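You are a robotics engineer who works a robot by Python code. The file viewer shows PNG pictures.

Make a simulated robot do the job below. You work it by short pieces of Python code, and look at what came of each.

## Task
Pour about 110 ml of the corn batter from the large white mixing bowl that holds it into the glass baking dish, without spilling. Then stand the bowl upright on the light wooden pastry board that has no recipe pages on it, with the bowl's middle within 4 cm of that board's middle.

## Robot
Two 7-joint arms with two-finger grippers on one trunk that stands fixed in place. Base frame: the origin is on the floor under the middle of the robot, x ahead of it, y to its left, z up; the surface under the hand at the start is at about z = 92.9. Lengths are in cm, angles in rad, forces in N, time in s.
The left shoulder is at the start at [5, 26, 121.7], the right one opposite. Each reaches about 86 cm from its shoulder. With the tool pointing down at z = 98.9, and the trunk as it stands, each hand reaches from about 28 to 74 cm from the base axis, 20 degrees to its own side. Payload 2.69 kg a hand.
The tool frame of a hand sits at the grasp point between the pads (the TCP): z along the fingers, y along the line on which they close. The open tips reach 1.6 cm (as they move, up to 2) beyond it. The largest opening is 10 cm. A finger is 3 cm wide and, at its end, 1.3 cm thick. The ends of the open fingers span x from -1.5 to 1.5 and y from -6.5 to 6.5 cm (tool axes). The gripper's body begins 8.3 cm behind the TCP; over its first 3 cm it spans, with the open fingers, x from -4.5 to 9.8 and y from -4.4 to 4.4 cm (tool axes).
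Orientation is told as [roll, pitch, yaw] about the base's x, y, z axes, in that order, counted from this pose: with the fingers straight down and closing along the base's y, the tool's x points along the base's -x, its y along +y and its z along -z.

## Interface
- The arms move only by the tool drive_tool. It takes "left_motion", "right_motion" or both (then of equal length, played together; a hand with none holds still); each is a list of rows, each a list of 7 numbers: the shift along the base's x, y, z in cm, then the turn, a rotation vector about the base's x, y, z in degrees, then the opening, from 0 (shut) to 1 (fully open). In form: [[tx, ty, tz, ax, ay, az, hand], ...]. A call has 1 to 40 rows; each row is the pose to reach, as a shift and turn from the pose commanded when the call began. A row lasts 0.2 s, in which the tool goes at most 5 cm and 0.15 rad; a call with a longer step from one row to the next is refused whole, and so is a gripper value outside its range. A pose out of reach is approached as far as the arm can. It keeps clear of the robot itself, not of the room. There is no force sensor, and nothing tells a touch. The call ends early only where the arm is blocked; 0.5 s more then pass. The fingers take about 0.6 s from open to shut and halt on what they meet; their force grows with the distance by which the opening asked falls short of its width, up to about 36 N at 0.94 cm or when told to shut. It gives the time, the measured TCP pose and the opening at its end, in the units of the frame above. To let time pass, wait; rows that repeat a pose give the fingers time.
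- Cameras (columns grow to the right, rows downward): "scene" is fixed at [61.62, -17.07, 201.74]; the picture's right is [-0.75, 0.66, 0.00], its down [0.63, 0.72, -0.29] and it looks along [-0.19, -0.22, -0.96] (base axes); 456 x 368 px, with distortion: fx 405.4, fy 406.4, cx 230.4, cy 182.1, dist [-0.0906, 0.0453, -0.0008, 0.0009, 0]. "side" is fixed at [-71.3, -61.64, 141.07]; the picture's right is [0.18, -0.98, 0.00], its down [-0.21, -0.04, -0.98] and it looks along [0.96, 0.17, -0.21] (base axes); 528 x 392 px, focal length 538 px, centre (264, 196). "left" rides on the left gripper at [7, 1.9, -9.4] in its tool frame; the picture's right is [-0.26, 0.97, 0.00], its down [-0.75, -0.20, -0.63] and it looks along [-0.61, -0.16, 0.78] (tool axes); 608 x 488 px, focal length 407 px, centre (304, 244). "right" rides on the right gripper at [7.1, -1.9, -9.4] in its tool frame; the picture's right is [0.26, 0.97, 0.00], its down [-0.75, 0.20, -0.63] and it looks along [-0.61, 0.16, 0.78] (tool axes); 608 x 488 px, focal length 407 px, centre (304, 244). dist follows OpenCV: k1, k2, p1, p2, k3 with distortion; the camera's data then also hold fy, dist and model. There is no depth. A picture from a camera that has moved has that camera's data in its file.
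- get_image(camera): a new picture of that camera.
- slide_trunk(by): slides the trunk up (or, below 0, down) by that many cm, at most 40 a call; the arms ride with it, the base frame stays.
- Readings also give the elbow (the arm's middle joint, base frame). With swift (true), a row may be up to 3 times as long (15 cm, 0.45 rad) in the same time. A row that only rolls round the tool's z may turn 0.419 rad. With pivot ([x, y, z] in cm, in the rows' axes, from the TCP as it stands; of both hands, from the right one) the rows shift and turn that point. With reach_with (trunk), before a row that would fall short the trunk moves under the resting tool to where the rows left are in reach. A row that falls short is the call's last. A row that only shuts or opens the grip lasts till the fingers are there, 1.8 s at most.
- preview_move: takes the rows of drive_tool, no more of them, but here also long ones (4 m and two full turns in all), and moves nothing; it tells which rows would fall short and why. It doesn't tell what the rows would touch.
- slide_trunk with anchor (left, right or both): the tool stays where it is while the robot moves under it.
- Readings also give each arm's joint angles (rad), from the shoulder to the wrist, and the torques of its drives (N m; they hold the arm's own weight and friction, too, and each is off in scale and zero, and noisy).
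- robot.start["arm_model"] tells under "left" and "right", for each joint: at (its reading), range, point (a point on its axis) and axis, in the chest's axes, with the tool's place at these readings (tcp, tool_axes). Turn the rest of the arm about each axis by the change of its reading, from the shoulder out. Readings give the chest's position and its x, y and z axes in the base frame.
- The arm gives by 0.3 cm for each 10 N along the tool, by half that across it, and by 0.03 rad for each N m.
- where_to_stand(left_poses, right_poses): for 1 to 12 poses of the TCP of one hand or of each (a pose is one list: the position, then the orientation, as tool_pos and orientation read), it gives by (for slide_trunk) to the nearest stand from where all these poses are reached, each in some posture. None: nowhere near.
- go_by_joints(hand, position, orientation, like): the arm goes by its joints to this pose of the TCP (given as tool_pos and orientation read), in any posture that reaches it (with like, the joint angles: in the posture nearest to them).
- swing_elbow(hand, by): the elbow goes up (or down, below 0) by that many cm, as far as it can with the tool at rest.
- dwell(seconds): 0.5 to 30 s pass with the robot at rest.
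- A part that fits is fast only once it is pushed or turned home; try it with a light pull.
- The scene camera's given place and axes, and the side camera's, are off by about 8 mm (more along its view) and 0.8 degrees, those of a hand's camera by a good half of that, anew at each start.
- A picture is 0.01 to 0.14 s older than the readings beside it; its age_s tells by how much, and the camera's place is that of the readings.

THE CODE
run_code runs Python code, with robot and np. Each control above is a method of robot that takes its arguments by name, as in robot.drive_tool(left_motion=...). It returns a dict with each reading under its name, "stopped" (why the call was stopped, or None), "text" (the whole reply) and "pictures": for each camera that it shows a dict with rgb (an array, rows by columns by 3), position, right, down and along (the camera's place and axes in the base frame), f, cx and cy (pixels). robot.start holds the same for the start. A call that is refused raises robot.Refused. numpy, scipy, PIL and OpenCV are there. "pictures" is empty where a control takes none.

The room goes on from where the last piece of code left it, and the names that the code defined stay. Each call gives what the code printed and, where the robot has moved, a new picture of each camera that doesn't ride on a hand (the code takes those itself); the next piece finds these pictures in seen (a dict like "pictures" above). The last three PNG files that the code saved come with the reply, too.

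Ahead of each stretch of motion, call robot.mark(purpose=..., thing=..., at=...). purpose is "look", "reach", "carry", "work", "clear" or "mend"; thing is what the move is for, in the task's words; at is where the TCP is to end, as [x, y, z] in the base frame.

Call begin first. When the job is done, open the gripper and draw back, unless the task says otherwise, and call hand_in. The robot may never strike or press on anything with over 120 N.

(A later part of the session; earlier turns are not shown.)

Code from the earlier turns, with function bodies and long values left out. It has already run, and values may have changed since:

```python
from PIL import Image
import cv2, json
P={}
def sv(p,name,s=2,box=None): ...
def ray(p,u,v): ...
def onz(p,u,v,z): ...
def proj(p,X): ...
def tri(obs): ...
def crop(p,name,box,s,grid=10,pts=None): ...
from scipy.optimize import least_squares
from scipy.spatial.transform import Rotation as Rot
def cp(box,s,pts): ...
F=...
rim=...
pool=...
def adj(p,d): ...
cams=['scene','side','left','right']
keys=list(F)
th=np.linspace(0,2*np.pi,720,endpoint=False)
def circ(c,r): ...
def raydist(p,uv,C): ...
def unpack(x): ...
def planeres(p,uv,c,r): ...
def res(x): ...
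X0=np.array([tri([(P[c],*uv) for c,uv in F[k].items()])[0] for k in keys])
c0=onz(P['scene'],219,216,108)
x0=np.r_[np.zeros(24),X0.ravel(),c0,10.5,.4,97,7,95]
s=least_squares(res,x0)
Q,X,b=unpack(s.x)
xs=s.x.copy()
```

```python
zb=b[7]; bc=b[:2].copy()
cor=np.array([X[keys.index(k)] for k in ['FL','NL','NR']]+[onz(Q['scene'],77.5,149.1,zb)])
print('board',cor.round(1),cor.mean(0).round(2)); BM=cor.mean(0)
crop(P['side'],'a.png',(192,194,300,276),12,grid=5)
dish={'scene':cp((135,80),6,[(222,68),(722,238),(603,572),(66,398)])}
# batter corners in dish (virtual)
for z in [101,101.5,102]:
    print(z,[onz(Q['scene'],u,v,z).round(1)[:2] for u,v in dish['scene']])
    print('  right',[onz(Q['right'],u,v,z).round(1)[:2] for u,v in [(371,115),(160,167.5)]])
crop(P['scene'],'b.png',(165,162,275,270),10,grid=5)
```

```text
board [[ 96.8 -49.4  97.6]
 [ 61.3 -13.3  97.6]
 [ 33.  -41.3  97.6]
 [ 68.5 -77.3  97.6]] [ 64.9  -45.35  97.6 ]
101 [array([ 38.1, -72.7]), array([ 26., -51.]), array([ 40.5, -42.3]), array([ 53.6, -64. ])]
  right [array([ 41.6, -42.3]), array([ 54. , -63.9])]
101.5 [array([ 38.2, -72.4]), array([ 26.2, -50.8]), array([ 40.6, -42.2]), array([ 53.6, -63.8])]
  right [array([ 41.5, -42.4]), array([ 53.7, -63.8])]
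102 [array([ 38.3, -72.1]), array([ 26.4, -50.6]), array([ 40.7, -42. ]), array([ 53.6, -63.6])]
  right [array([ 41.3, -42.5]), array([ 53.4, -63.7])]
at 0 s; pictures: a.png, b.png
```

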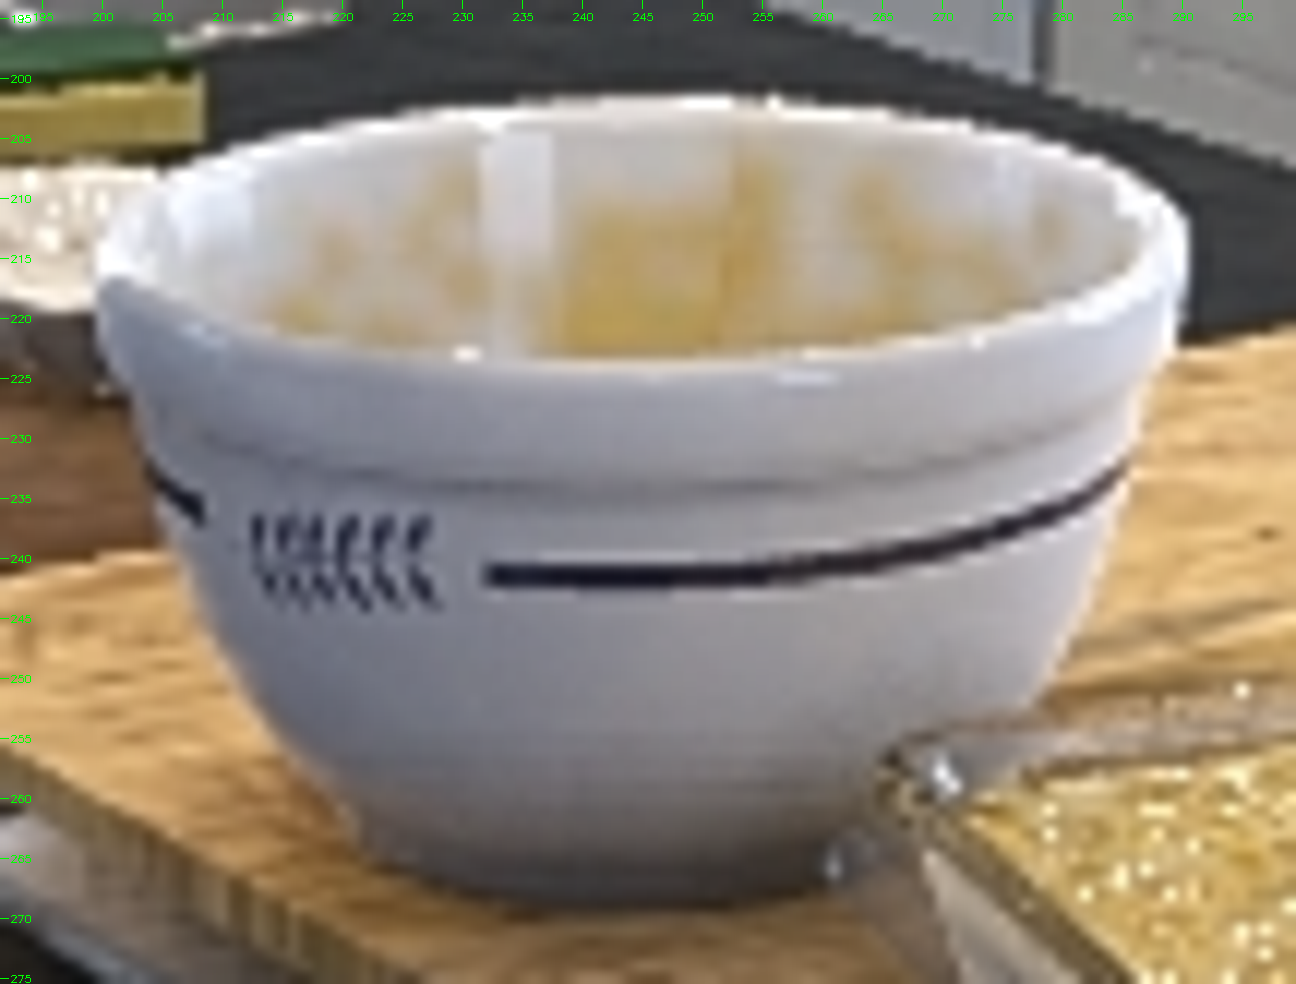

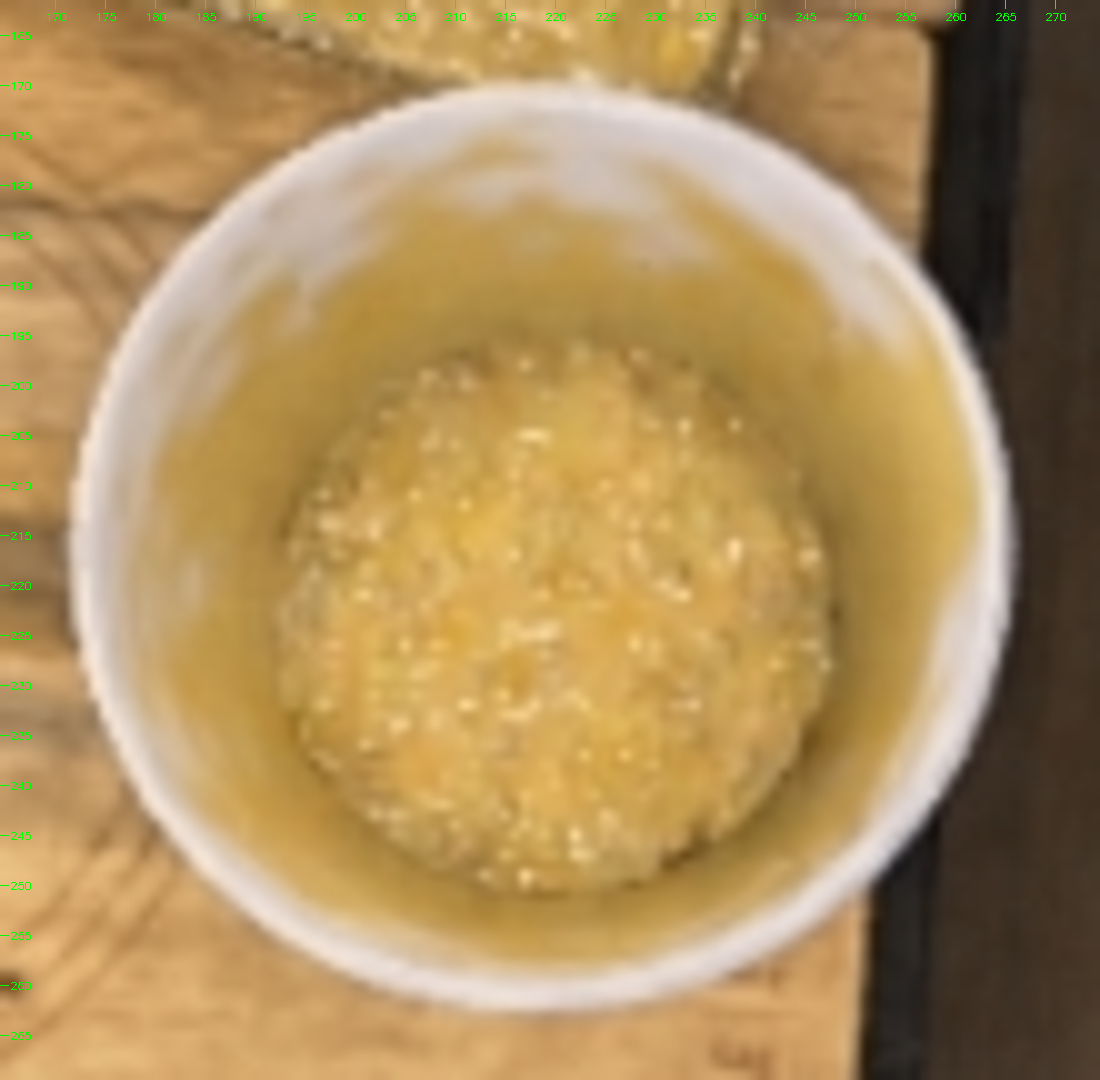

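```python
silL=cp((192,194),12,[(97,290),(100,330),(112,365),(130,395),(142,450),(158,520),(185,590),(215,655),(255,720),(300,775),(345,815),(372,855),(420,880),(500,900),(620,910),(740,905)])
silR=cp((192,194),12,[(1190,250),(1185,300),(1172,350),(1150,385),(1135,450),(1120,520),(1095,595),(1065,660),(1035,705)])
for nm,sl in [('L',silL),('R',silR)]:
    zs=np.arange(97.6,110.2,.5)
    D=np.array([[np.linalg.norm(onz(Q['side'],u,v,z)[:2]-bc) for z in zs] for u,v in sl])
    print(nm,[(round(z-zb,1),round(r,2)) for z,r in zip(zs,D.min(0))])
# closest approach
for u,v in np.r_[silL,silR]:
    o,d=ray(Q['side'],u,v); t=((bc-o[:2])@d[:2])/(d[:2]@d[:2]); p=o+t*d; print(round(p[2]-zb,2),round(np.linalg.norm(p[:2]-bc),2),end=' | ')
# dish batter corners via side+scene
sd=cp((180,180),5.5,[(505,441),(1005,372),(1235,508),(640,600)])
print()
for (u,v),i in zip(sd,[2,3,0,1]):
    print(tri([(Q['side'],u,v),(Q['scene'],*dish['scene'][i])]))
print(tri([(Q['side'],*cp((180,180),5.5,[(1030,357)])[0]),(Q['scene'],*cp((135,80),6,[(35,410)])[0])]))
print(tri([(Q['side'],*cp((180,180),5.5,[(620,582)])[0]),(Q['scene'],*cp((135,80),6,[(748,222)])[0])]))
```

```text
L [(np.float64(0.0), np.float64(5.96)), (np.float64(0.5), np.float64(6.19)), (np.float64(1.0), np.float64(6.63)), (np.float64(1.5), np.float64(7.13)), (np.float64(2.0), np.float64(7.59)), (np.float64(2.5), np.float64(7.9)), (np.float64(3.0), np.float64(8.22)), (np.float64(3.5), np.float64(8.61)), (np.float64(4.0), np.float64(8.7)), (np.float64(4.5), np.float64(9.06)), (np.float64(5.0), np.float64(9.17)), (np.float64(5.5), np.float64(9.32)), (np.float64(6.0), np.float64(9.73)), (np.float64(6.5), np.float64(9.67)), (np.float64(7.0), np.float64(9.83)), (np.float64(7.5), np.float64(10.08)), (np.float64(8.0), np.float64(9.95)), (np.float64(8.5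), np.float64(10.13)), (np.float64(9.0), np.float64(10.16)), (np.float64(9.5), np.float64(10.26)), (np.float64(10.0), np.float64(10.54)), (np.float64(10.5), np.float64(10.71)), (np.float64(11.0), np.float64(10.81)), (np.float64(11.5), np.float64(10.78)), (np.float64(12.0), np.float64(11.09)), (np.float64(12.5), np.float64(11.71))]
R [(np.float64(0.0), np.float64(10.51)), (np.float64(0.5), np.float64(9.59)), (np.float64(1.0), np.float64(8.84)), (np.float64(1.5), np.float64(8.3)), (np.float64(2.0), np.float64(8.02)), (np.float64(2.5), np.float64(8.01)), (np.float64(3.0), np.float64(8.28)), (np.float64(3.5), np.float64(8.62)), (np.float64(4.0), np.float64(8.9)), (np.float64(4.5), np.float64(9.19)), (np.float64(5.0), np.float64(9.26)), (np.float64(5.5), np.float64(9.6)), (np.float64(6.0), np.float64(9.7)), (np.float64(6.5), np.float64(9.72)), (np.float64(7.0), np.float64(10.03)), (np.float64(7.5), np.float64(9.99)), (np.float64(8.0), np.float64(10.03)), (np.float64(8.5), np.float64(10.36)), (np.float64(9.0), np.float64(10.26)), (np.float64(9.5), np.float64(10.39)), (np.float64(10.0), np.float64(10.72)), (np.float64(10.5), np.float64(11.01)), (np.float64(11.0), np.float64(10.97)), (np.float64(11.5), np.float64(11.13)), (np.float64(12.0), np.float64(11.05)), (np.float64(12.5), np.float64(11.32))]
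11.3 10.75 | 10.48 10.71 | 9.75 10.5 | 9.11 10.16 | 7.96 9.95 | 6.49 9.67 | 5.0 9.17 | 3.6 8.6 | 2.18 7.83 | 0.97 6.95 | 0.07 6.06 | -0.81 5.53 | -1.39 4.57 | -1.88 2.95 | -2.16 0.5 | -2.09 1.96 | 11.86 11.04 | 10.83 10.95 | 9.79 10.7 | 9.05 10.26 | 7.69 9.97 | 6.22 9.68 | 4.63 9.18 | 3.24 8.58 | 2.27 7.98 | 
(array([ 40.75735411, -42.69395256, 101.85697887]), [array([-2.7,  0.6]), array([-1.9, -1.5])])
(array([ 53.62609102, -63.37099129, 101.97620224]), [array([ 0.8, -0.3]), array([0.6, 0.5])])
(array([ 38.32251778, -71.90431967, 101.90891675]), [array([ 1.2, -0.5]), array([0.6, 0.7])])
(array([ 26.20362501, -50.59116819, 101.57368893]), [array([ 0.9, -0.2]), array([0.5, 0.4])])
(array([ 55.05923996, -64.12944094, 102.1091621 ]), [array([-0.5,  0.3]), array([-0.4, -0.4])])
(array([ 25.16263994, -50.04157482, 102.62893795]), [array([ 1.1, -0.2]), array([0.6, 0.5])])
at 0 s; pictures: none, as the robot has not moved
```

```python
R0=np.diag([-1.,1,-1])
def Rof(o): return Rot.from_euler('xyz',o).as_matrix()@R0
def oof(R): return Rot.from_matrix(R@R0.T).as_euler('xyz')
st=robot.start
Tp=np.array(st['right_tool_pos']); TR=Rof(st['right_orientation'])
def totool(p,u,v,y):
    o,d=ray(p,u,v); o=TR.T@(o-Tp); d=TR.T@d; return o+d*(y-o[1])/d[1]
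for uv in [(975,462),(900,540),(915,680),(1000,590)]:
    print(totool(P['right'],uv[0]/2,uv[1]/2,5.0).round(2))
crop(P['right'],'a.png',(420,180,608,488),3.5,grid=20)
crop(P['right'],'b.png',(0,80,200,440),3,grid=20)
# bowl model
hi=np.array([0.8,0.85,1.1,1.6,2.2,2.9,3.6,4.8,6.3,7.8,9.1,10.6,11.8,12.3])
ri=np.array([0,4.6,5.3,6.0,6.6,7.15,7.65,8.35,8.9,9.25,9.5,9.85,10.15,10.4])
def vol(theta,lev,hi=hi,ri=ri):
    # bowl tilted by theta; liquid where h*cos - s*sin < lev  (s toward lip)
    h=np.linspace(hi[0],hi[-1],600); r=np.interp(h,hi,ri)+1e-9
    if theta<1e-3: return np.trapezoid(np.pi*r*r*(h<lev),h)
    s0=np.clip((h*np.cos(theta)-lev)/np.sin(theta)/r,-1,1)
    return np.trapezoid(r*r*(np.arccos(s0)-s0*np.sqrt(1-s0*s0)),h)
def cap(theta,hi=hi,ri=ri): return vol(theta,np.max(-1e9+0*hi) if 0 else hi[-1]*np.cos(theta)-ri[-1]*np.sin(theta),hi,ri)
print('V0',vol(0,2.9))
for a in range(50,82,2): print(a,round(cap(np.radians(a))),end=' | ')
```

```text
[ 1.33  5.   -0.08]
[-0.66  5.    0.36]
[-1.48  5.   -1.83]
[ 0.68  5.   -2.  ]
V0 249.78860324964995
50 311 | 52 263 | 54 220 | 56 181 | 58 145 | 60 114 | 62 86 | 64 62 | 66 42 | 68 26 | 70 14 | 72 6 | 74 1 | 76 0 | 78 0 | 80 0 |
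at 0 s; pictures: a.png, b.png
```

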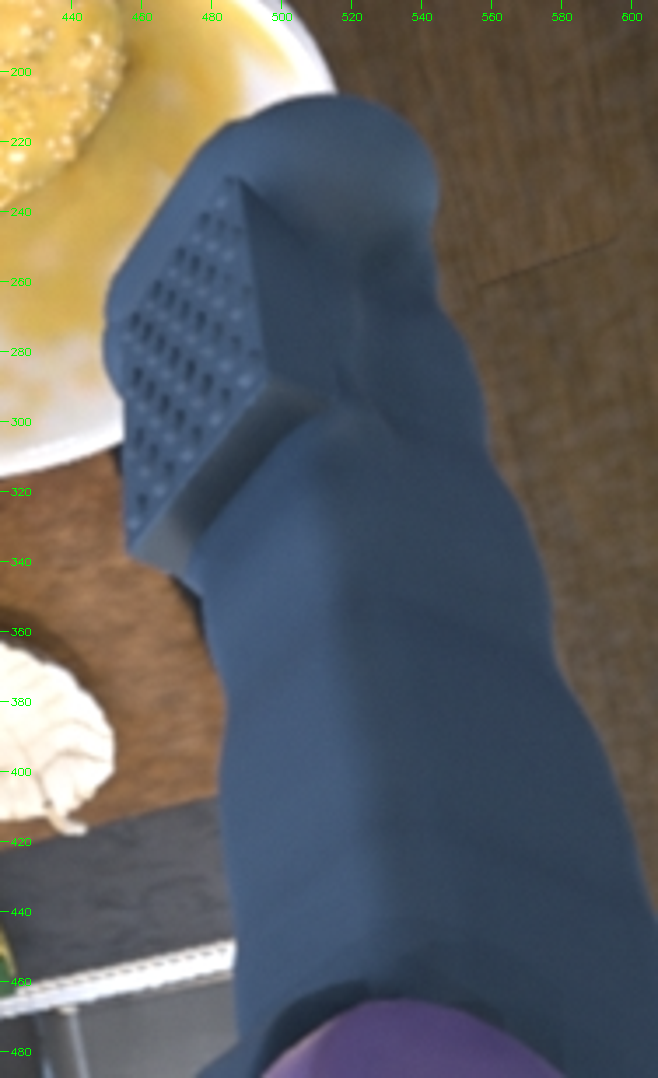

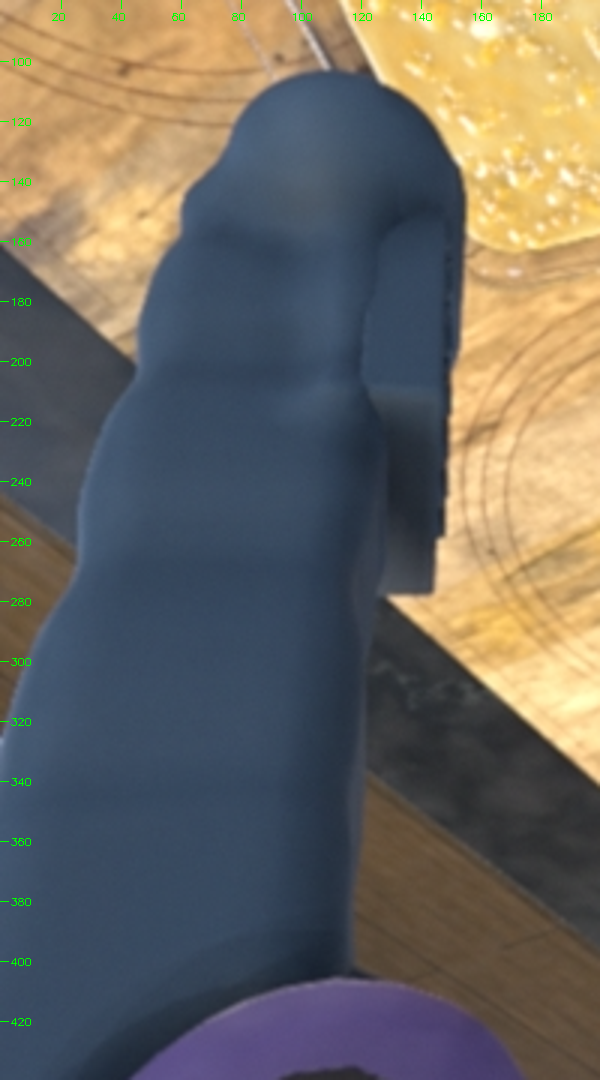

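```python
crop(P['side'],'a.png',(255,20,355,135),9,grid=5,pts=[(proj(Q['side'],[Tp,Tp+[0,5,0],Tp+[0,-5,0],Tp+[0,0,8.3]]),(255,0,0))])
def Rz(a): return Rot.from_euler('z',a,degrees=True).as_matrix()
def Rx(a): return Rot.from_euler('x',a,degrees=True).as_matrix()
# bowl frame: origin at foot centre, z up, +y toward the lip, grasp at -y
INC=14; HG=8.2; RG=9.65
Rbt=Rx(INC)@R0; pbt=np.array([0,-RG,HG])
print(Rbt)
def tool_from_bowl(pb,Rb): return pb+Rb@pbt, Rb@Rbt
LIP=np.array([0,10.7,12.3])
def bowl_from_lip(pl,yaw,tilt):
    Rb=Rz(yaw)@Rx(-tilt); return pl-Rb@LIP,Rb
def pose6(p,R): return list(map(float,p))+list(map(float,oof(R)))
def rows_for(poses,p0,R0_,grips):
    return [list(map(float,p-p0))+list(map(float,np.degrees(Rot.from_matrix(R@R0_.T).as_rotvec())))+[float(g)] for (p,R),g in zip(poses,grips)]
DC=np.array([39.8,-57.1])
for gy,py,fy in [(0,30,-35),(15,30,-35),(30,30,-35)]:
    u=Rz(py)@[0,1,0]
    poses=[tool_from_bowl(np.r_[bc,zb+8],Rz(gy)),tool_from_bowl(np.r_[bc,zb],Rz(gy)),tool_from_bowl(np.r_[bc,zb+8],Rz(gy))]
    for t,z in [(15,117),(35,113),(55,109),(70,108),(35,113),(0,118)]:
        poses.append(tool_from_bowl(*bowl_from_lip(np.r_[DC-3*u[:2],z],py,t)))
    poses+=[tool_from_bowl(np.r_[BM[:2],zb+7],Rz(fy)),tool_from_bowl(np.r_[BM[:2],zb],Rz(fy))]
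    print([p.round(0).tolist() for p,R in poses])
    r=robot.preview_move(right_motion=rows_for(poses,Tp,TR,[.5]*len(poses))); print(r['text'])
```

```text
[[-1.          0.          0.        ]
 [ 0.          0.97029573  0.2419219 ]
 [ 0.          0.2419219  -0.97029573]]
[[51.0, -45.0, 114.0], [51.0, -45.0, 106.0], [51.0, -45.0, 114.0], [52.0, -78.0, 118.0], [51.0, -76.0, 121.0], [49.0, -73.0, 123.0], [47.0, -69.0, 126.0], [51.0, -76.0, 121.0], [51.0, -77.0, 114.0], [59.0, -53.0, 113.0], [59.0, -53.0, 106.0]]
right hand would fall short: row 4, 5, 9, 10 (row 4: the arm is stretched; short by 10.6 cm and 0.192 rad; another posture of the arm reaches the last pose; with reach_with the robot looks for a place from which the rows are in reach)
[[54.0, -44.0, 114.0], [54.0, -44.0, 106.0], [54.0, -44.0, 114.0], [52.0, -78.0, 118.0], [51.0, -76.0, 121.0], [49.0, -73.0, 123.0], [47.0, -69.0, 126.0], [51.0, -76.0, 121.0], [51.0, -77.0, 114.0], [59.0, -53.0, 113.0], [59.0, -53.0, 106.0]]
right hand would fall short: row 4, 5, 9, 10 (row 4: the arm is stretched; short by 12.0 cm and 0.122 rad; another posture of the arm reaches the last pose; with reach_with the robot looks for a place from which the rows are in reach)
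[[56.0, -43.0, 114.0], [56.0, -43.0, 106.0], [56.0, -43.0, 114.0], [52.0, -78.0, 118.0], [51.0, -76.0, 121.0], [49.0, -73.0, 123.0], [47.0, -69.0, 126.0], [51.0, -76.0, 121.0], [51.0, -77.0, 114.0], [59.0, -53.0, 113.0], [59.0, -53.0, 106.0]]
right hand would fall short: row 4, 5, 9, 10 (row 4: the arm is stretched; short by 13.7 cm and 0.105 rad; another posture of the arm reaches the last pose; with reach_with the robot looks for a place from which the rows are in reach)
at 0 s; pictures: scene, side, a.png
```

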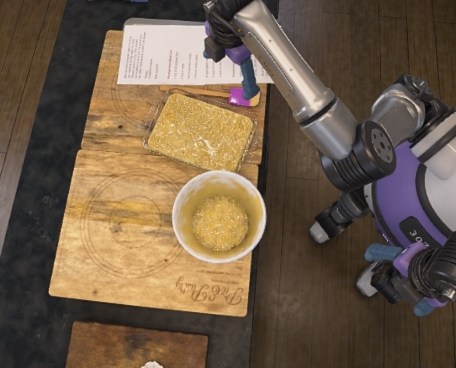

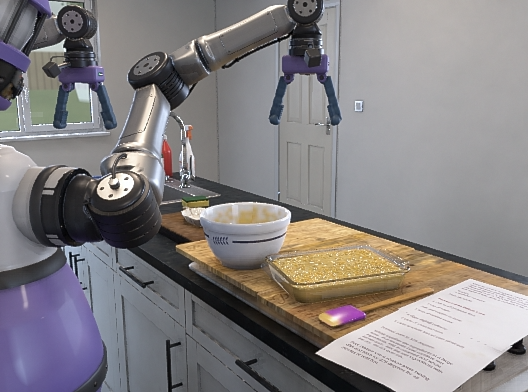

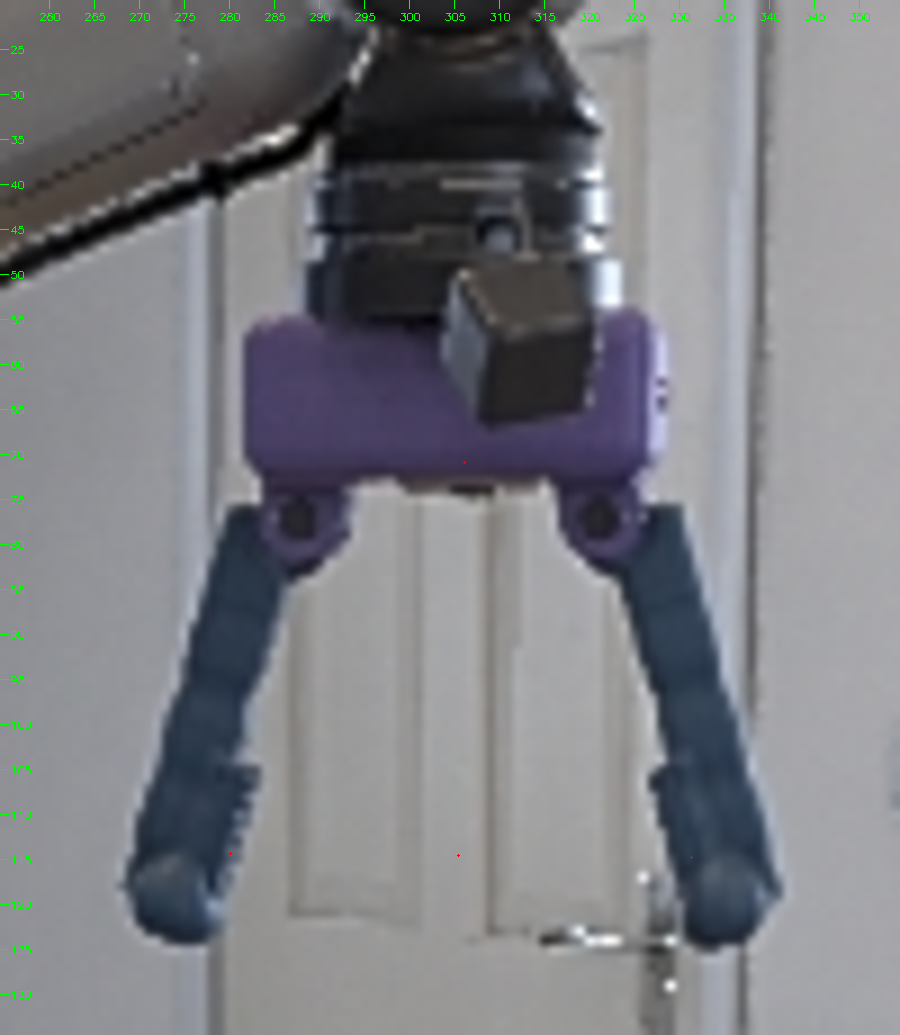

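```python
from scipy.spatial.transform import Slerp
from scipy.interpolate import CubicSpline, PchipInterpolator
INC=30; HG=7.7; RG=9.75
Rbt=Rx(INC)@R0; pbt=np.array([0,-RG,HG])
ho=np.array([0,0,1,2.2,3.4,4.8,6.3,7.8,9.1,9.8,10.6,11.6,12.3]); ro=np.array([0,5.9,6.9,7.9,8.6,9.17,9.67,9.95,10.2,10.6,10.85,11,10.8])
def bowlpts(pb,Rb,n=48):
    a=np.linspace(0,2*np.pi,n,endpoint=False)
    L=np.array([[r*np.cos(t),r*np.sin(t),h] for h,r in zip(ho,ro) for t in a]); return L@Rb.T+pb
for gy,py,fy in [(-10,-15,-45),(-10,-25,-45)]:
    u=Rz(py)@[0,1,0]
    poses=[tool_from_bowl(np.r_[bc,zb+8],Rz(gy)),tool_from_bowl(np.r_[bc,zb],Rz(gy)),tool_from_bowl(np.r_[bc,zb+8],Rz(gy))]
    for t,z,f in [(20,116,10),(35,113,3),(50,110,-1),(58,108.5,-2),(70,108,-2),(40,112,0),(20,117,8)]:
        B=bowl_from_lip(np.r_[DC+f*u[:2],z],py,t); print(t,bowlpts(*B)[:,2].min().round(1),end='; ')
        poses.append(tool_from_bowl(*B))
    poses+=[tool_from_bowl(np.r_[BM[:2],zb+7],Rz(fy)),tool_from_bowl(np.r_[BM[:2],zb],Rz(fy)),tool_from_bowl(np.r_[BM[:2]-1,zb+12],Rz(fy))]
    print([p.round(0).tolist() for p,R in poses])
    r=robot.preview_move(right_motion=rows_for(poses,Tp,TR,[.5]*len(poses))); print(r['text'])
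```

```text
20 106.1; 35 105.7; 50 105.6; 58 105.5; 70 106.9; 40 105.7; 20 107.1; [[50.0, -45.0, 113.0], [50.0, -45.0, 105.0], [50.0, -45.0, 113.0], [37.0, -68.0, 119.0], [36.0, -73.0, 121.0], [35.0, -74.0, 123.0], [35.0, -73.0, 123.0], [36.0, -70.0, 126.0], [35.0, -75.0, 122.0], [36.0, -69.0, 120.0], [58.0, -52.0, 112.0], [58.0, -52.0, 105.0], [57.0, -53.0, 117.0]]
every row is in reach
20 106.1; 35 105.7; 50 105.6; 58 105.5; 70 106.9; 40 105.7; 20 107.1; [[50.0, -45.0, 113.0], [50.0, -45.0, 105.0], [50.0, -45.0, 113.0], [35.0, -67.0, 119.0], [33.0, -72.0, 121.0], [32.0, -73.0, 123.0], [33.0, -72.0, 123.0], [34.0, -69.0, 126.0], [32.0, -74.0, 122.0], [34.0, -69.0, 120.0], [58.0, -52.0, 112.0], [58.0, -52.0, 105.0], [57.0, -53.0, 117.0]]
every row is in reach
at 0 s; pictures: scene, side
```

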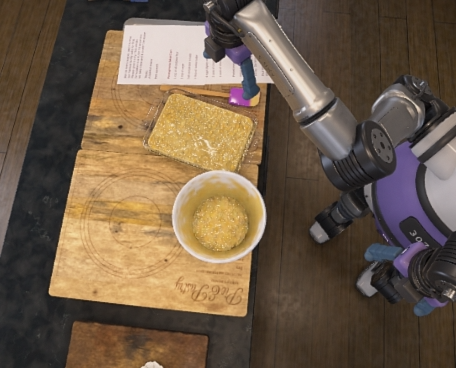

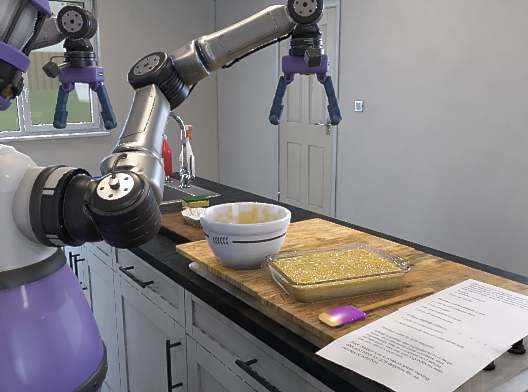

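```python
CMD={'p':np.array([34.58,-51.0,134.3]),'R':R0.copy(),'g':1.0}
LOG=[]
def show(r):
    print('t',r['time'],'stop',r['stopped'],'pos',r['right_tool_pos'],'ori',r['right_orientation'],'gap',r['right_finger_gap'],'\n q',r['right_joint angles'],'tau',r['right_joint torques'],'elbow',r['right_elbow'],'chest',r['chest position'])
def play(poses,grips):
    if np.isscalar(grips): grips=[grips]*len(poses)
    rows=rows_for(poses,CMD['p'],CMD['R'],grips)
    r=robot.drive_tool(right_motion=rows)
    CMD['p'],CMD['R']=poses[-1]; CMD['g']=grips[-1]
    LOG.append(r); show(r); print(' cmd',CMD['p'].round(2),oof(CMD['R']).round(3)); return r
def ease(n):
    s=np.arange(1,n+1)/n; return s*s*(3-2*s)
def line(p1,R1,n,p0=None,Ra=None):
    p0=CMD['p'] if p0 is None else p0; Ra=CMD['R'] if Ra is None else Ra
    sl=Slerp([0,1],Rot.from_matrix([Ra,R1]))
    return [(p0+(p1-p0)*s,sl(s).as_matrix()) for s in ease(n)]
def snap(cs=('right',)):
    o={}
    for c in cs:
        r=robot.get_image(camera=c); o[c]=r['pictures'][c]
    o['r']=r; o['p']=np.array(r['right_tool_pos']); o['R']=Rof(r['right_orientation']); return o
GY=-10
pg,Rg=tool_from_bowl(np.r_[bc,zb],Rz(GY))
up=Rz(GY)@np.array([0,-np.sin(np.radians(14)),np.cos(np.radians(14))])
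pre=pg+up*9.5
robot.mark(purpose='reach',thing='large white mixing bowl',at=pg.round(1).tolist())
n=10
r=play(line(pre,Rg,n),list(1-0.55*ease(n)))
S1=snap(('right','scene','side'))
dR=xs[18:24]; 
# hand camera correction in tool axes
def handcam(S,corr):
    R=S['R']; return adj(S['right'],np.r_[R@corr[:3],R@corr[3:]])
corr=np.r_[TR.T@dR[:3],TR.T@dR[3:]]
h=handcam(S1,corr)
crop(h,'a.png',(0,0,608,488),2.2,grid=20,pts=[(proj(h,circ(b[:3],b[3])[::6]),(255,0,0)),(proj(h,circ([*bc,b[5]],b[6])[::6]),(0,0,255))])
```

```text
t 2.9 stop None pos [49.52, -47.0, 114.3] ori [0.521, -0.001, -0.176] gap 4.45 
 q [2.107, 0.03, 1.979, 1.319, 1.216, 1.789, 2.155] tau [16.04, -4.13, -6.27, -3.64, 0.32, 0.62, 0.08] elbow [33.5, -28.95, 137.97] chest [0.01, -0.03, 121.76]
 cmd [ 49.36 -46.99 114.51] [ 0.524  0.    -0.175]
Traceback (most recent call last):
  File "code10", line 30, in <module>
    S1=snap(('right','scene','side'))
  File "code10", line 22, in snap
    o['r']=r; o['p']=np.array(r['right_tool_pos']); o['R']=Rof(r['right_orientation']); return o
                              ~^^^^^^^^^^^^^^^^^^
KeyError: 'right_tool_pos'
at 3 s; pictures: scene, side
```

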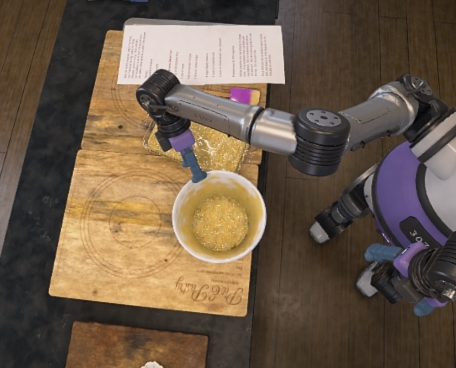

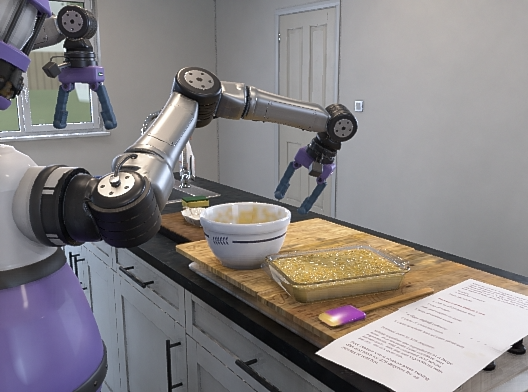

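```python
def snap(cs=('right','scene','side')):
    o={}
    for c in cs:
        r=robot.get_image(camera=c); o[c]=r['pictures'][c]
    o['r']=LOG[-1]; o['t']=r.get('time'); o['p']=np.array(LOG[-1]['right_tool_pos']); o['R']=Rof(LOG[-1]['right_orientation']); return o
S1=snap()
print(robot.get_image(camera='right')['text'])
dR=xs[18:24]
def handcam(S,corr):
    R=S['R']; return adj(S['right'],np.r_[R@corr[:3],R@corr[3:]])
corr=np.r_[TR.T@dR[:3],TR.T@dR[3:]]
h=handcam(S1,corr)
print(S1['R'].T@(S1['right']['position']-S1['p']),[ (S1['R'].T@S1['right'][k]).round(3) for k in ['right','down','along']])
crop(h,'a.png',(0,0,608,488),2.2,grid=20,pts=[(proj(h,circ(b[:3],b[3])[::6]),(255,0,0)),(proj(h,circ([*bc,b[5]],b[6])[::6]),(0,0,255))])
crop(h,'b.png',(0,0,608,488),2.2,grid=20)
```

```text
taken
[ 6.86953912 -1.882793   -9.56280413] [array([0.258, 0.966, 0.001]), array([-0.75 ,  0.201, -0.63 ]), array([-0.609,  0.161,  0.776])]
at 3 s; pictures: a.png, b.png
```

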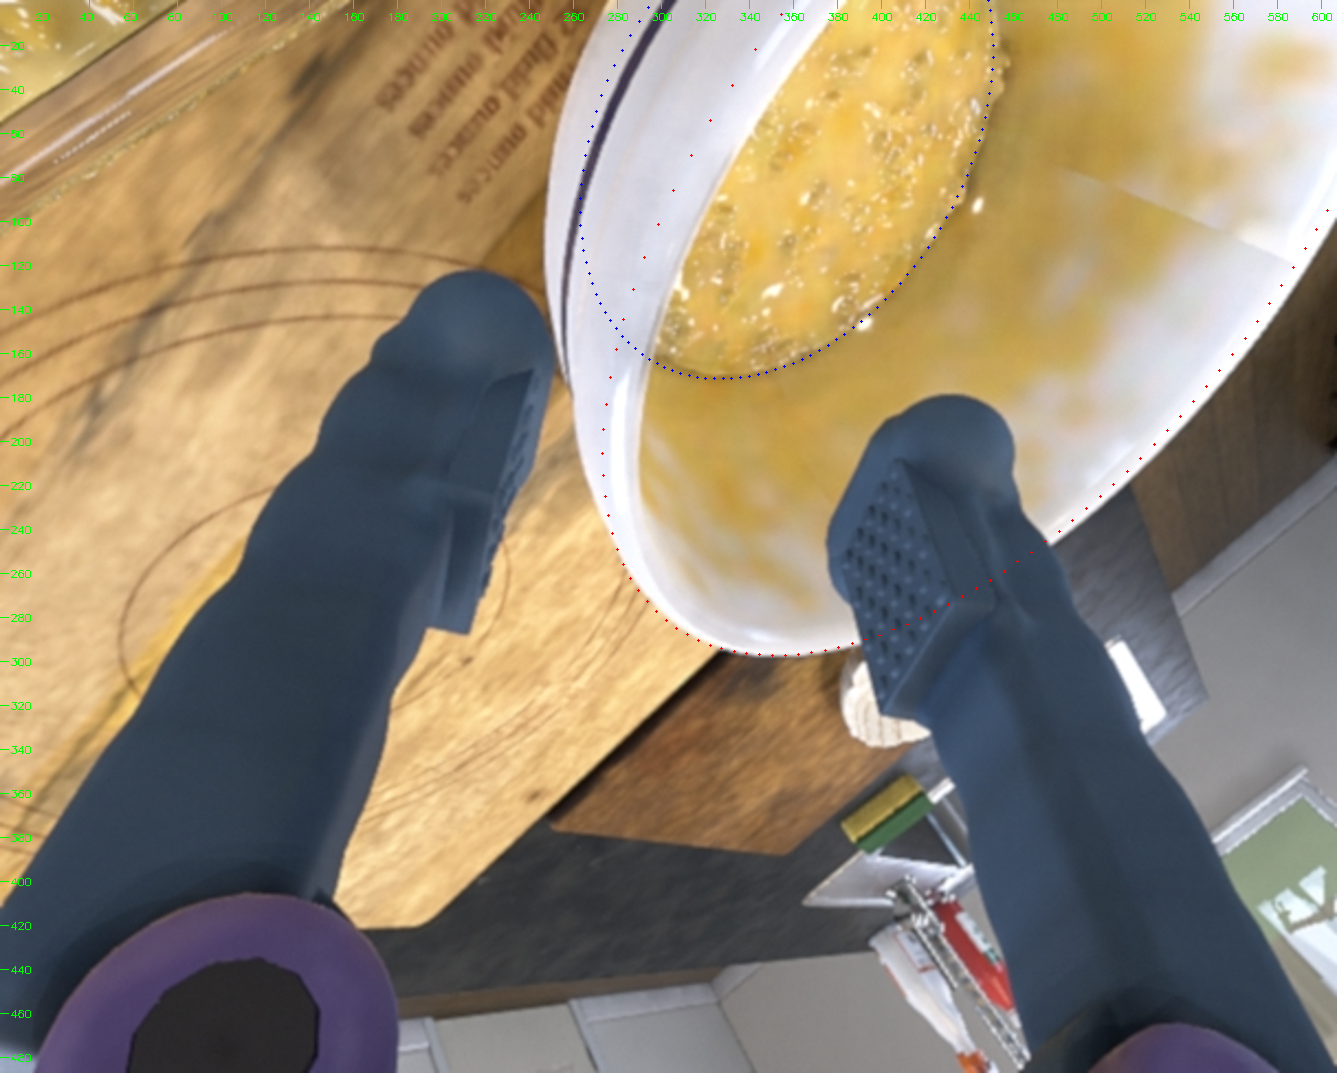

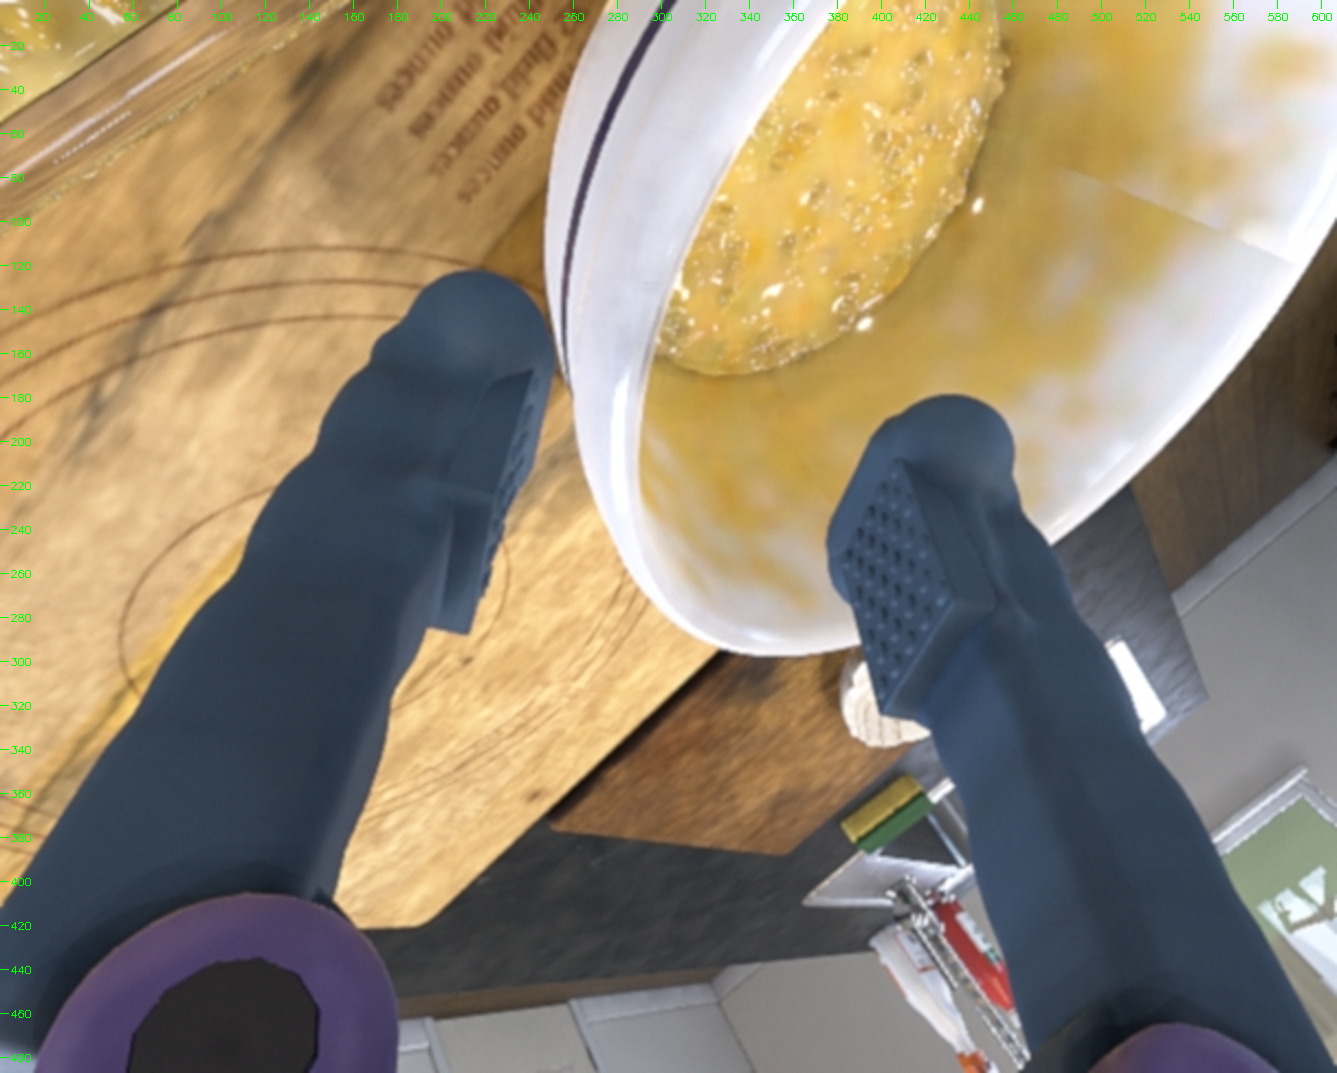

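```python
r=play(line(pg,Rg,7),list(0.45-0.1*ease(7)))
S2a=snap()
r=play([(pg,Rg)]*5,[0.22,0.12,0.0,0.0,0.0])
S2=snap()
CP=np.array([7.1,-1.9,-9.4]); CA=np.array([[0.258,0.966,0.0],[-0.750,0.2005,-0.6303],[-0.6088,0.1627,0.7764]]).T
def toolpose(S):
    p=S['right']; M=np.stack([p['right'],p['down'],p['along']],1)@CA.T; U,_,Vt=np.linalg.svd(M); R=U@Vt
    return p['position']-R@CP,R
print(toolpose(S2)[0],oof(toolpose(S2)[1]))
for S,nm in [(S2a,'a.png'),(S2,'b.png')]:
    h=handcam(S,corr)
    crop(h,nm,(0,0,608,488),2.2,grid=20,pts=[(proj(h,circ(b[:3],b[3])[::6]),(255,0,0)),(proj(h,circ([*bc,b[5]],b[6])[::6]),(0,0,255))])
crop(S2['side'],'c.png',(185,150,345,290),7,grid=10,pts=[(proj(Q['side'],circ(b[:3],b[3])[::6]),(255,0,0))])
```

```text
t 4.6 stop None pos [49.77, -44.85, 105.2] ori [0.526, -0.002, -0.174] gap 3.47 
 q [1.988, -0.003, 2.084, 1.422, 1.306, 1.634, 2.07] tau [16.65, -2.53, -6.51, -2.85, 0.34, 0.6, 0.1] elbow [35.53, -27.84, 133.94] chest [0.01, 0.01, 121.8]
 cmd [ 49.76 -44.72 105.29] [ 0.524  0.    -0.175]
t 6.4 stop None pos [50.0, -44.67, 105.23] ori [0.51, 0.002, -0.185] gap 0.7 
 q [1.988, -0.014, 2.08, 1.428, 1.306, 1.627, 2.086] tau [16.43, -1.16, -7.72, -1.94, -0.54, 0.59, -0.32] elbow [35.57, -27.31, 134.32] chest [0.06, 0.06, 121.8]
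 cmd [ 49.76 -44.72 105.29] [ 0.524  0.    -0.175]
[ 50.2384362  -44.59597395 105.14496784] [ 0.51205268  0.0030483  -0.18489918]
at 6 s; pictures: scene, side, a.png, b.png, c.png
```

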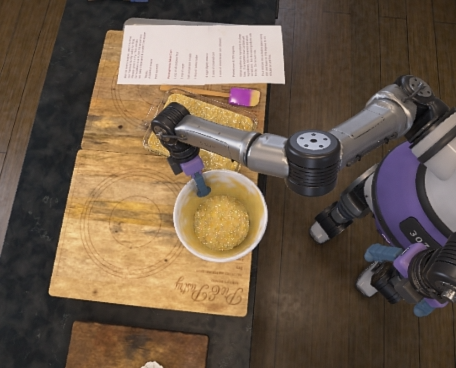

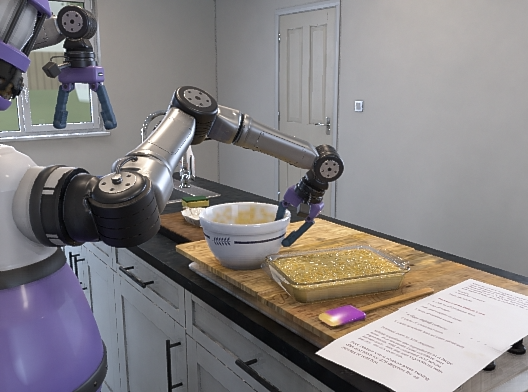

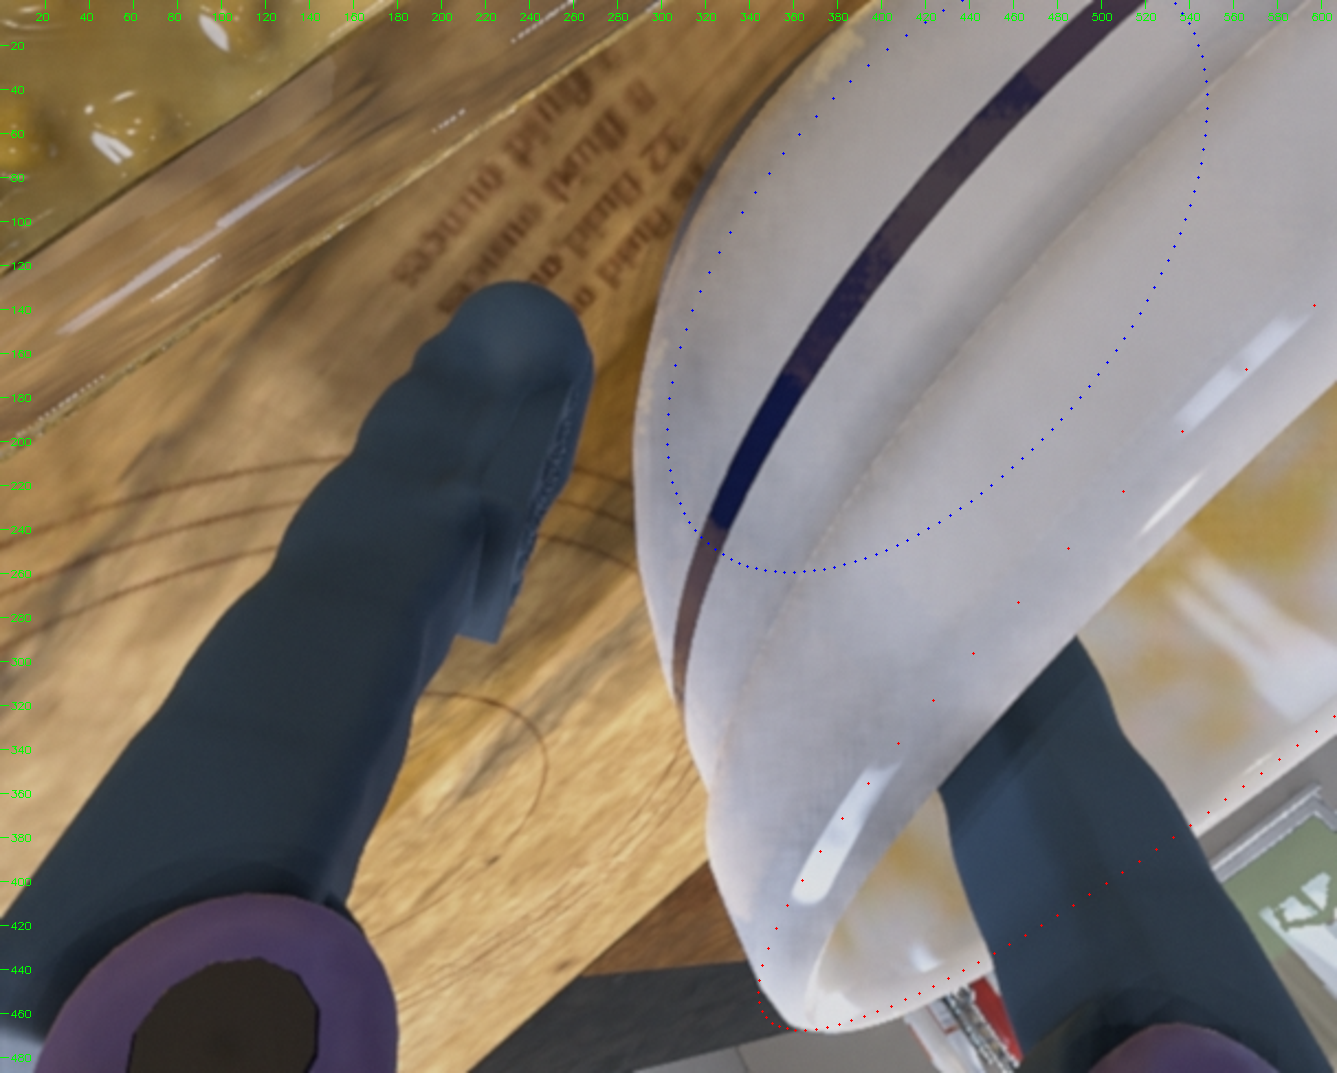

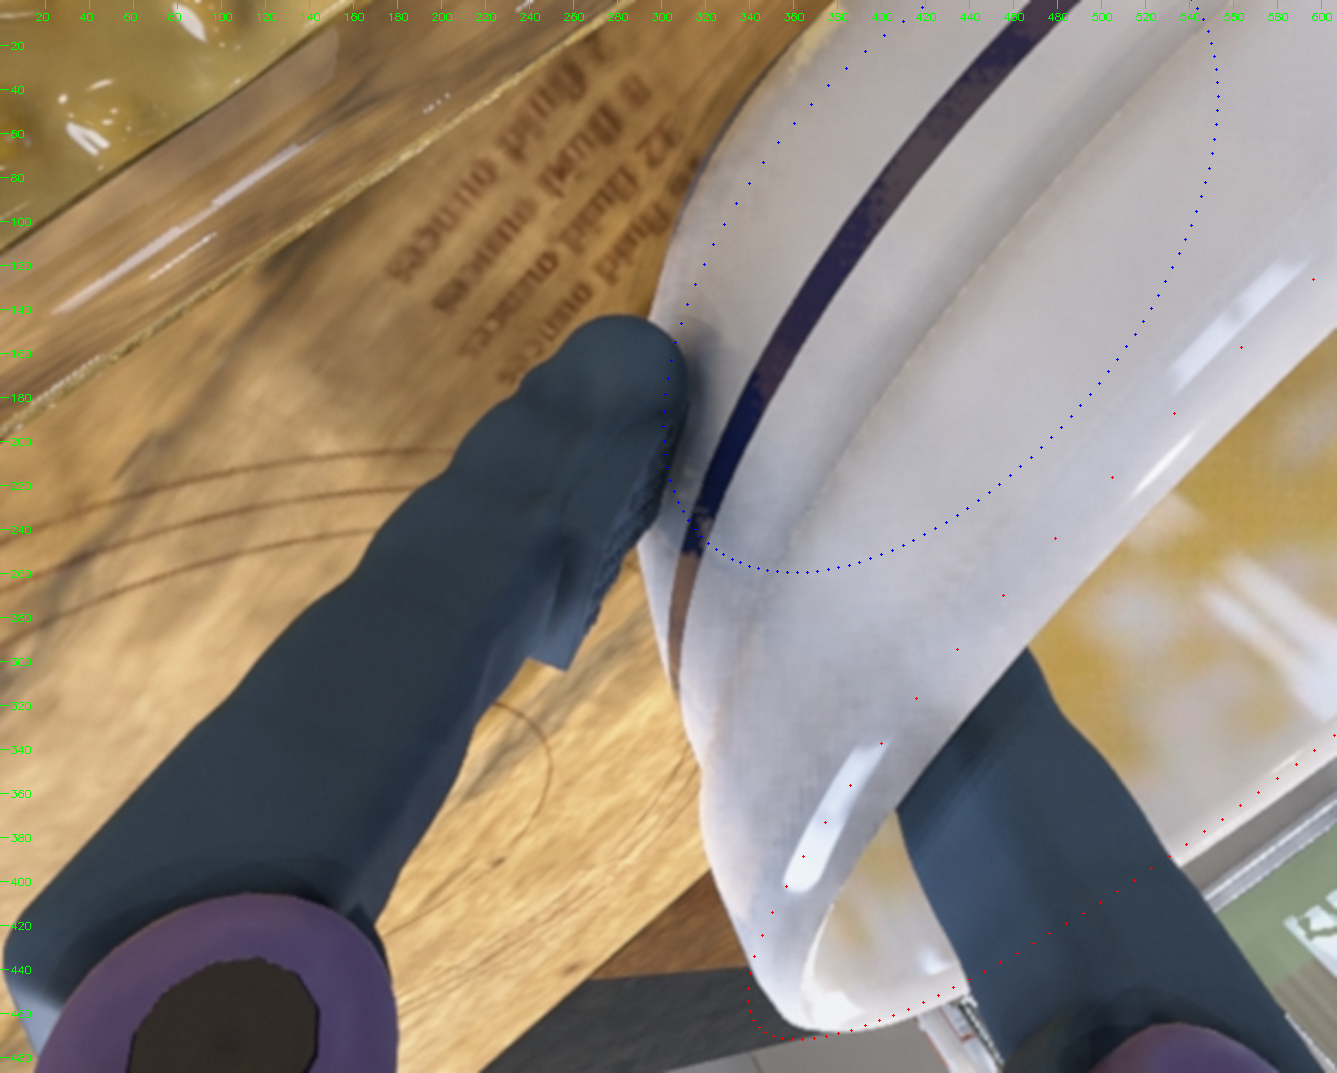

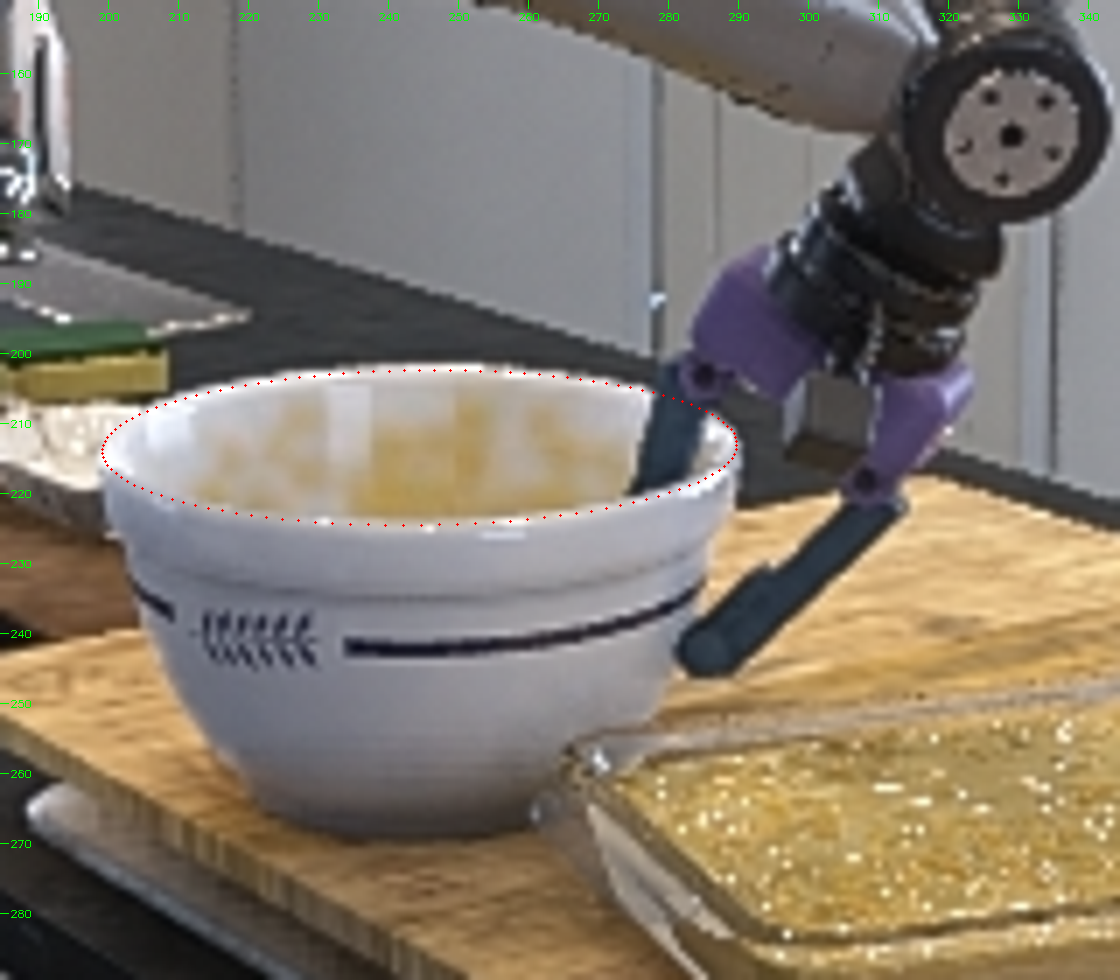

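```python
robot.mark(purpose='carry',thing='large white mixing bowl',at=(pg+[0,0,9]).round(1).tolist())
r=play(line(pg+[0,0,9],Rg,9),0.0)
S3=snap()
print(toolpose(S3)[0],oof(toolpose(S3)[1]))
crop(S3['right'],'a.png',(0,0,608,488),2.2,grid=20)
crop(S3['side'],'b.png',(185,130,345,290),7,grid=10,pts=[(proj(Q['side'],circ(b[:3]+[0,0,9],b[3])[::6]),(255,0,0))])
crop(S3['scene'],'c.png',(155,145,285,275),8,grid=10,pts=[(proj(Q['scene'],circ(b[:3]+[0,0,9],b[3])[::6]),(255,0,0))])
```

```text
t 8.8 stop None pos [50.02, -44.74, 113.95] ori [0.513, 0.001, -0.172] gap 0.7 
 q [2.112, -0.037, 1.99, 1.375, 1.234, 1.772, 2.162] tau [23.65, -3.91, -7.94, -4.91, 1.91, 3.03, 0.06] elbow [33.69, -26.55, 138.08] chest [0.04, -0.13, 121.67]
 cmd [ 49.76 -44.72 114.29] [ 0.524  0.    -0.175]
[ 50.15964366 -44.71343836 113.98781987] [ 5.13907003e-01  5.37148992e-05 -1.72146329e-01]
at 9 s; pictures: scene, side, a.png, b.png, c.png
```

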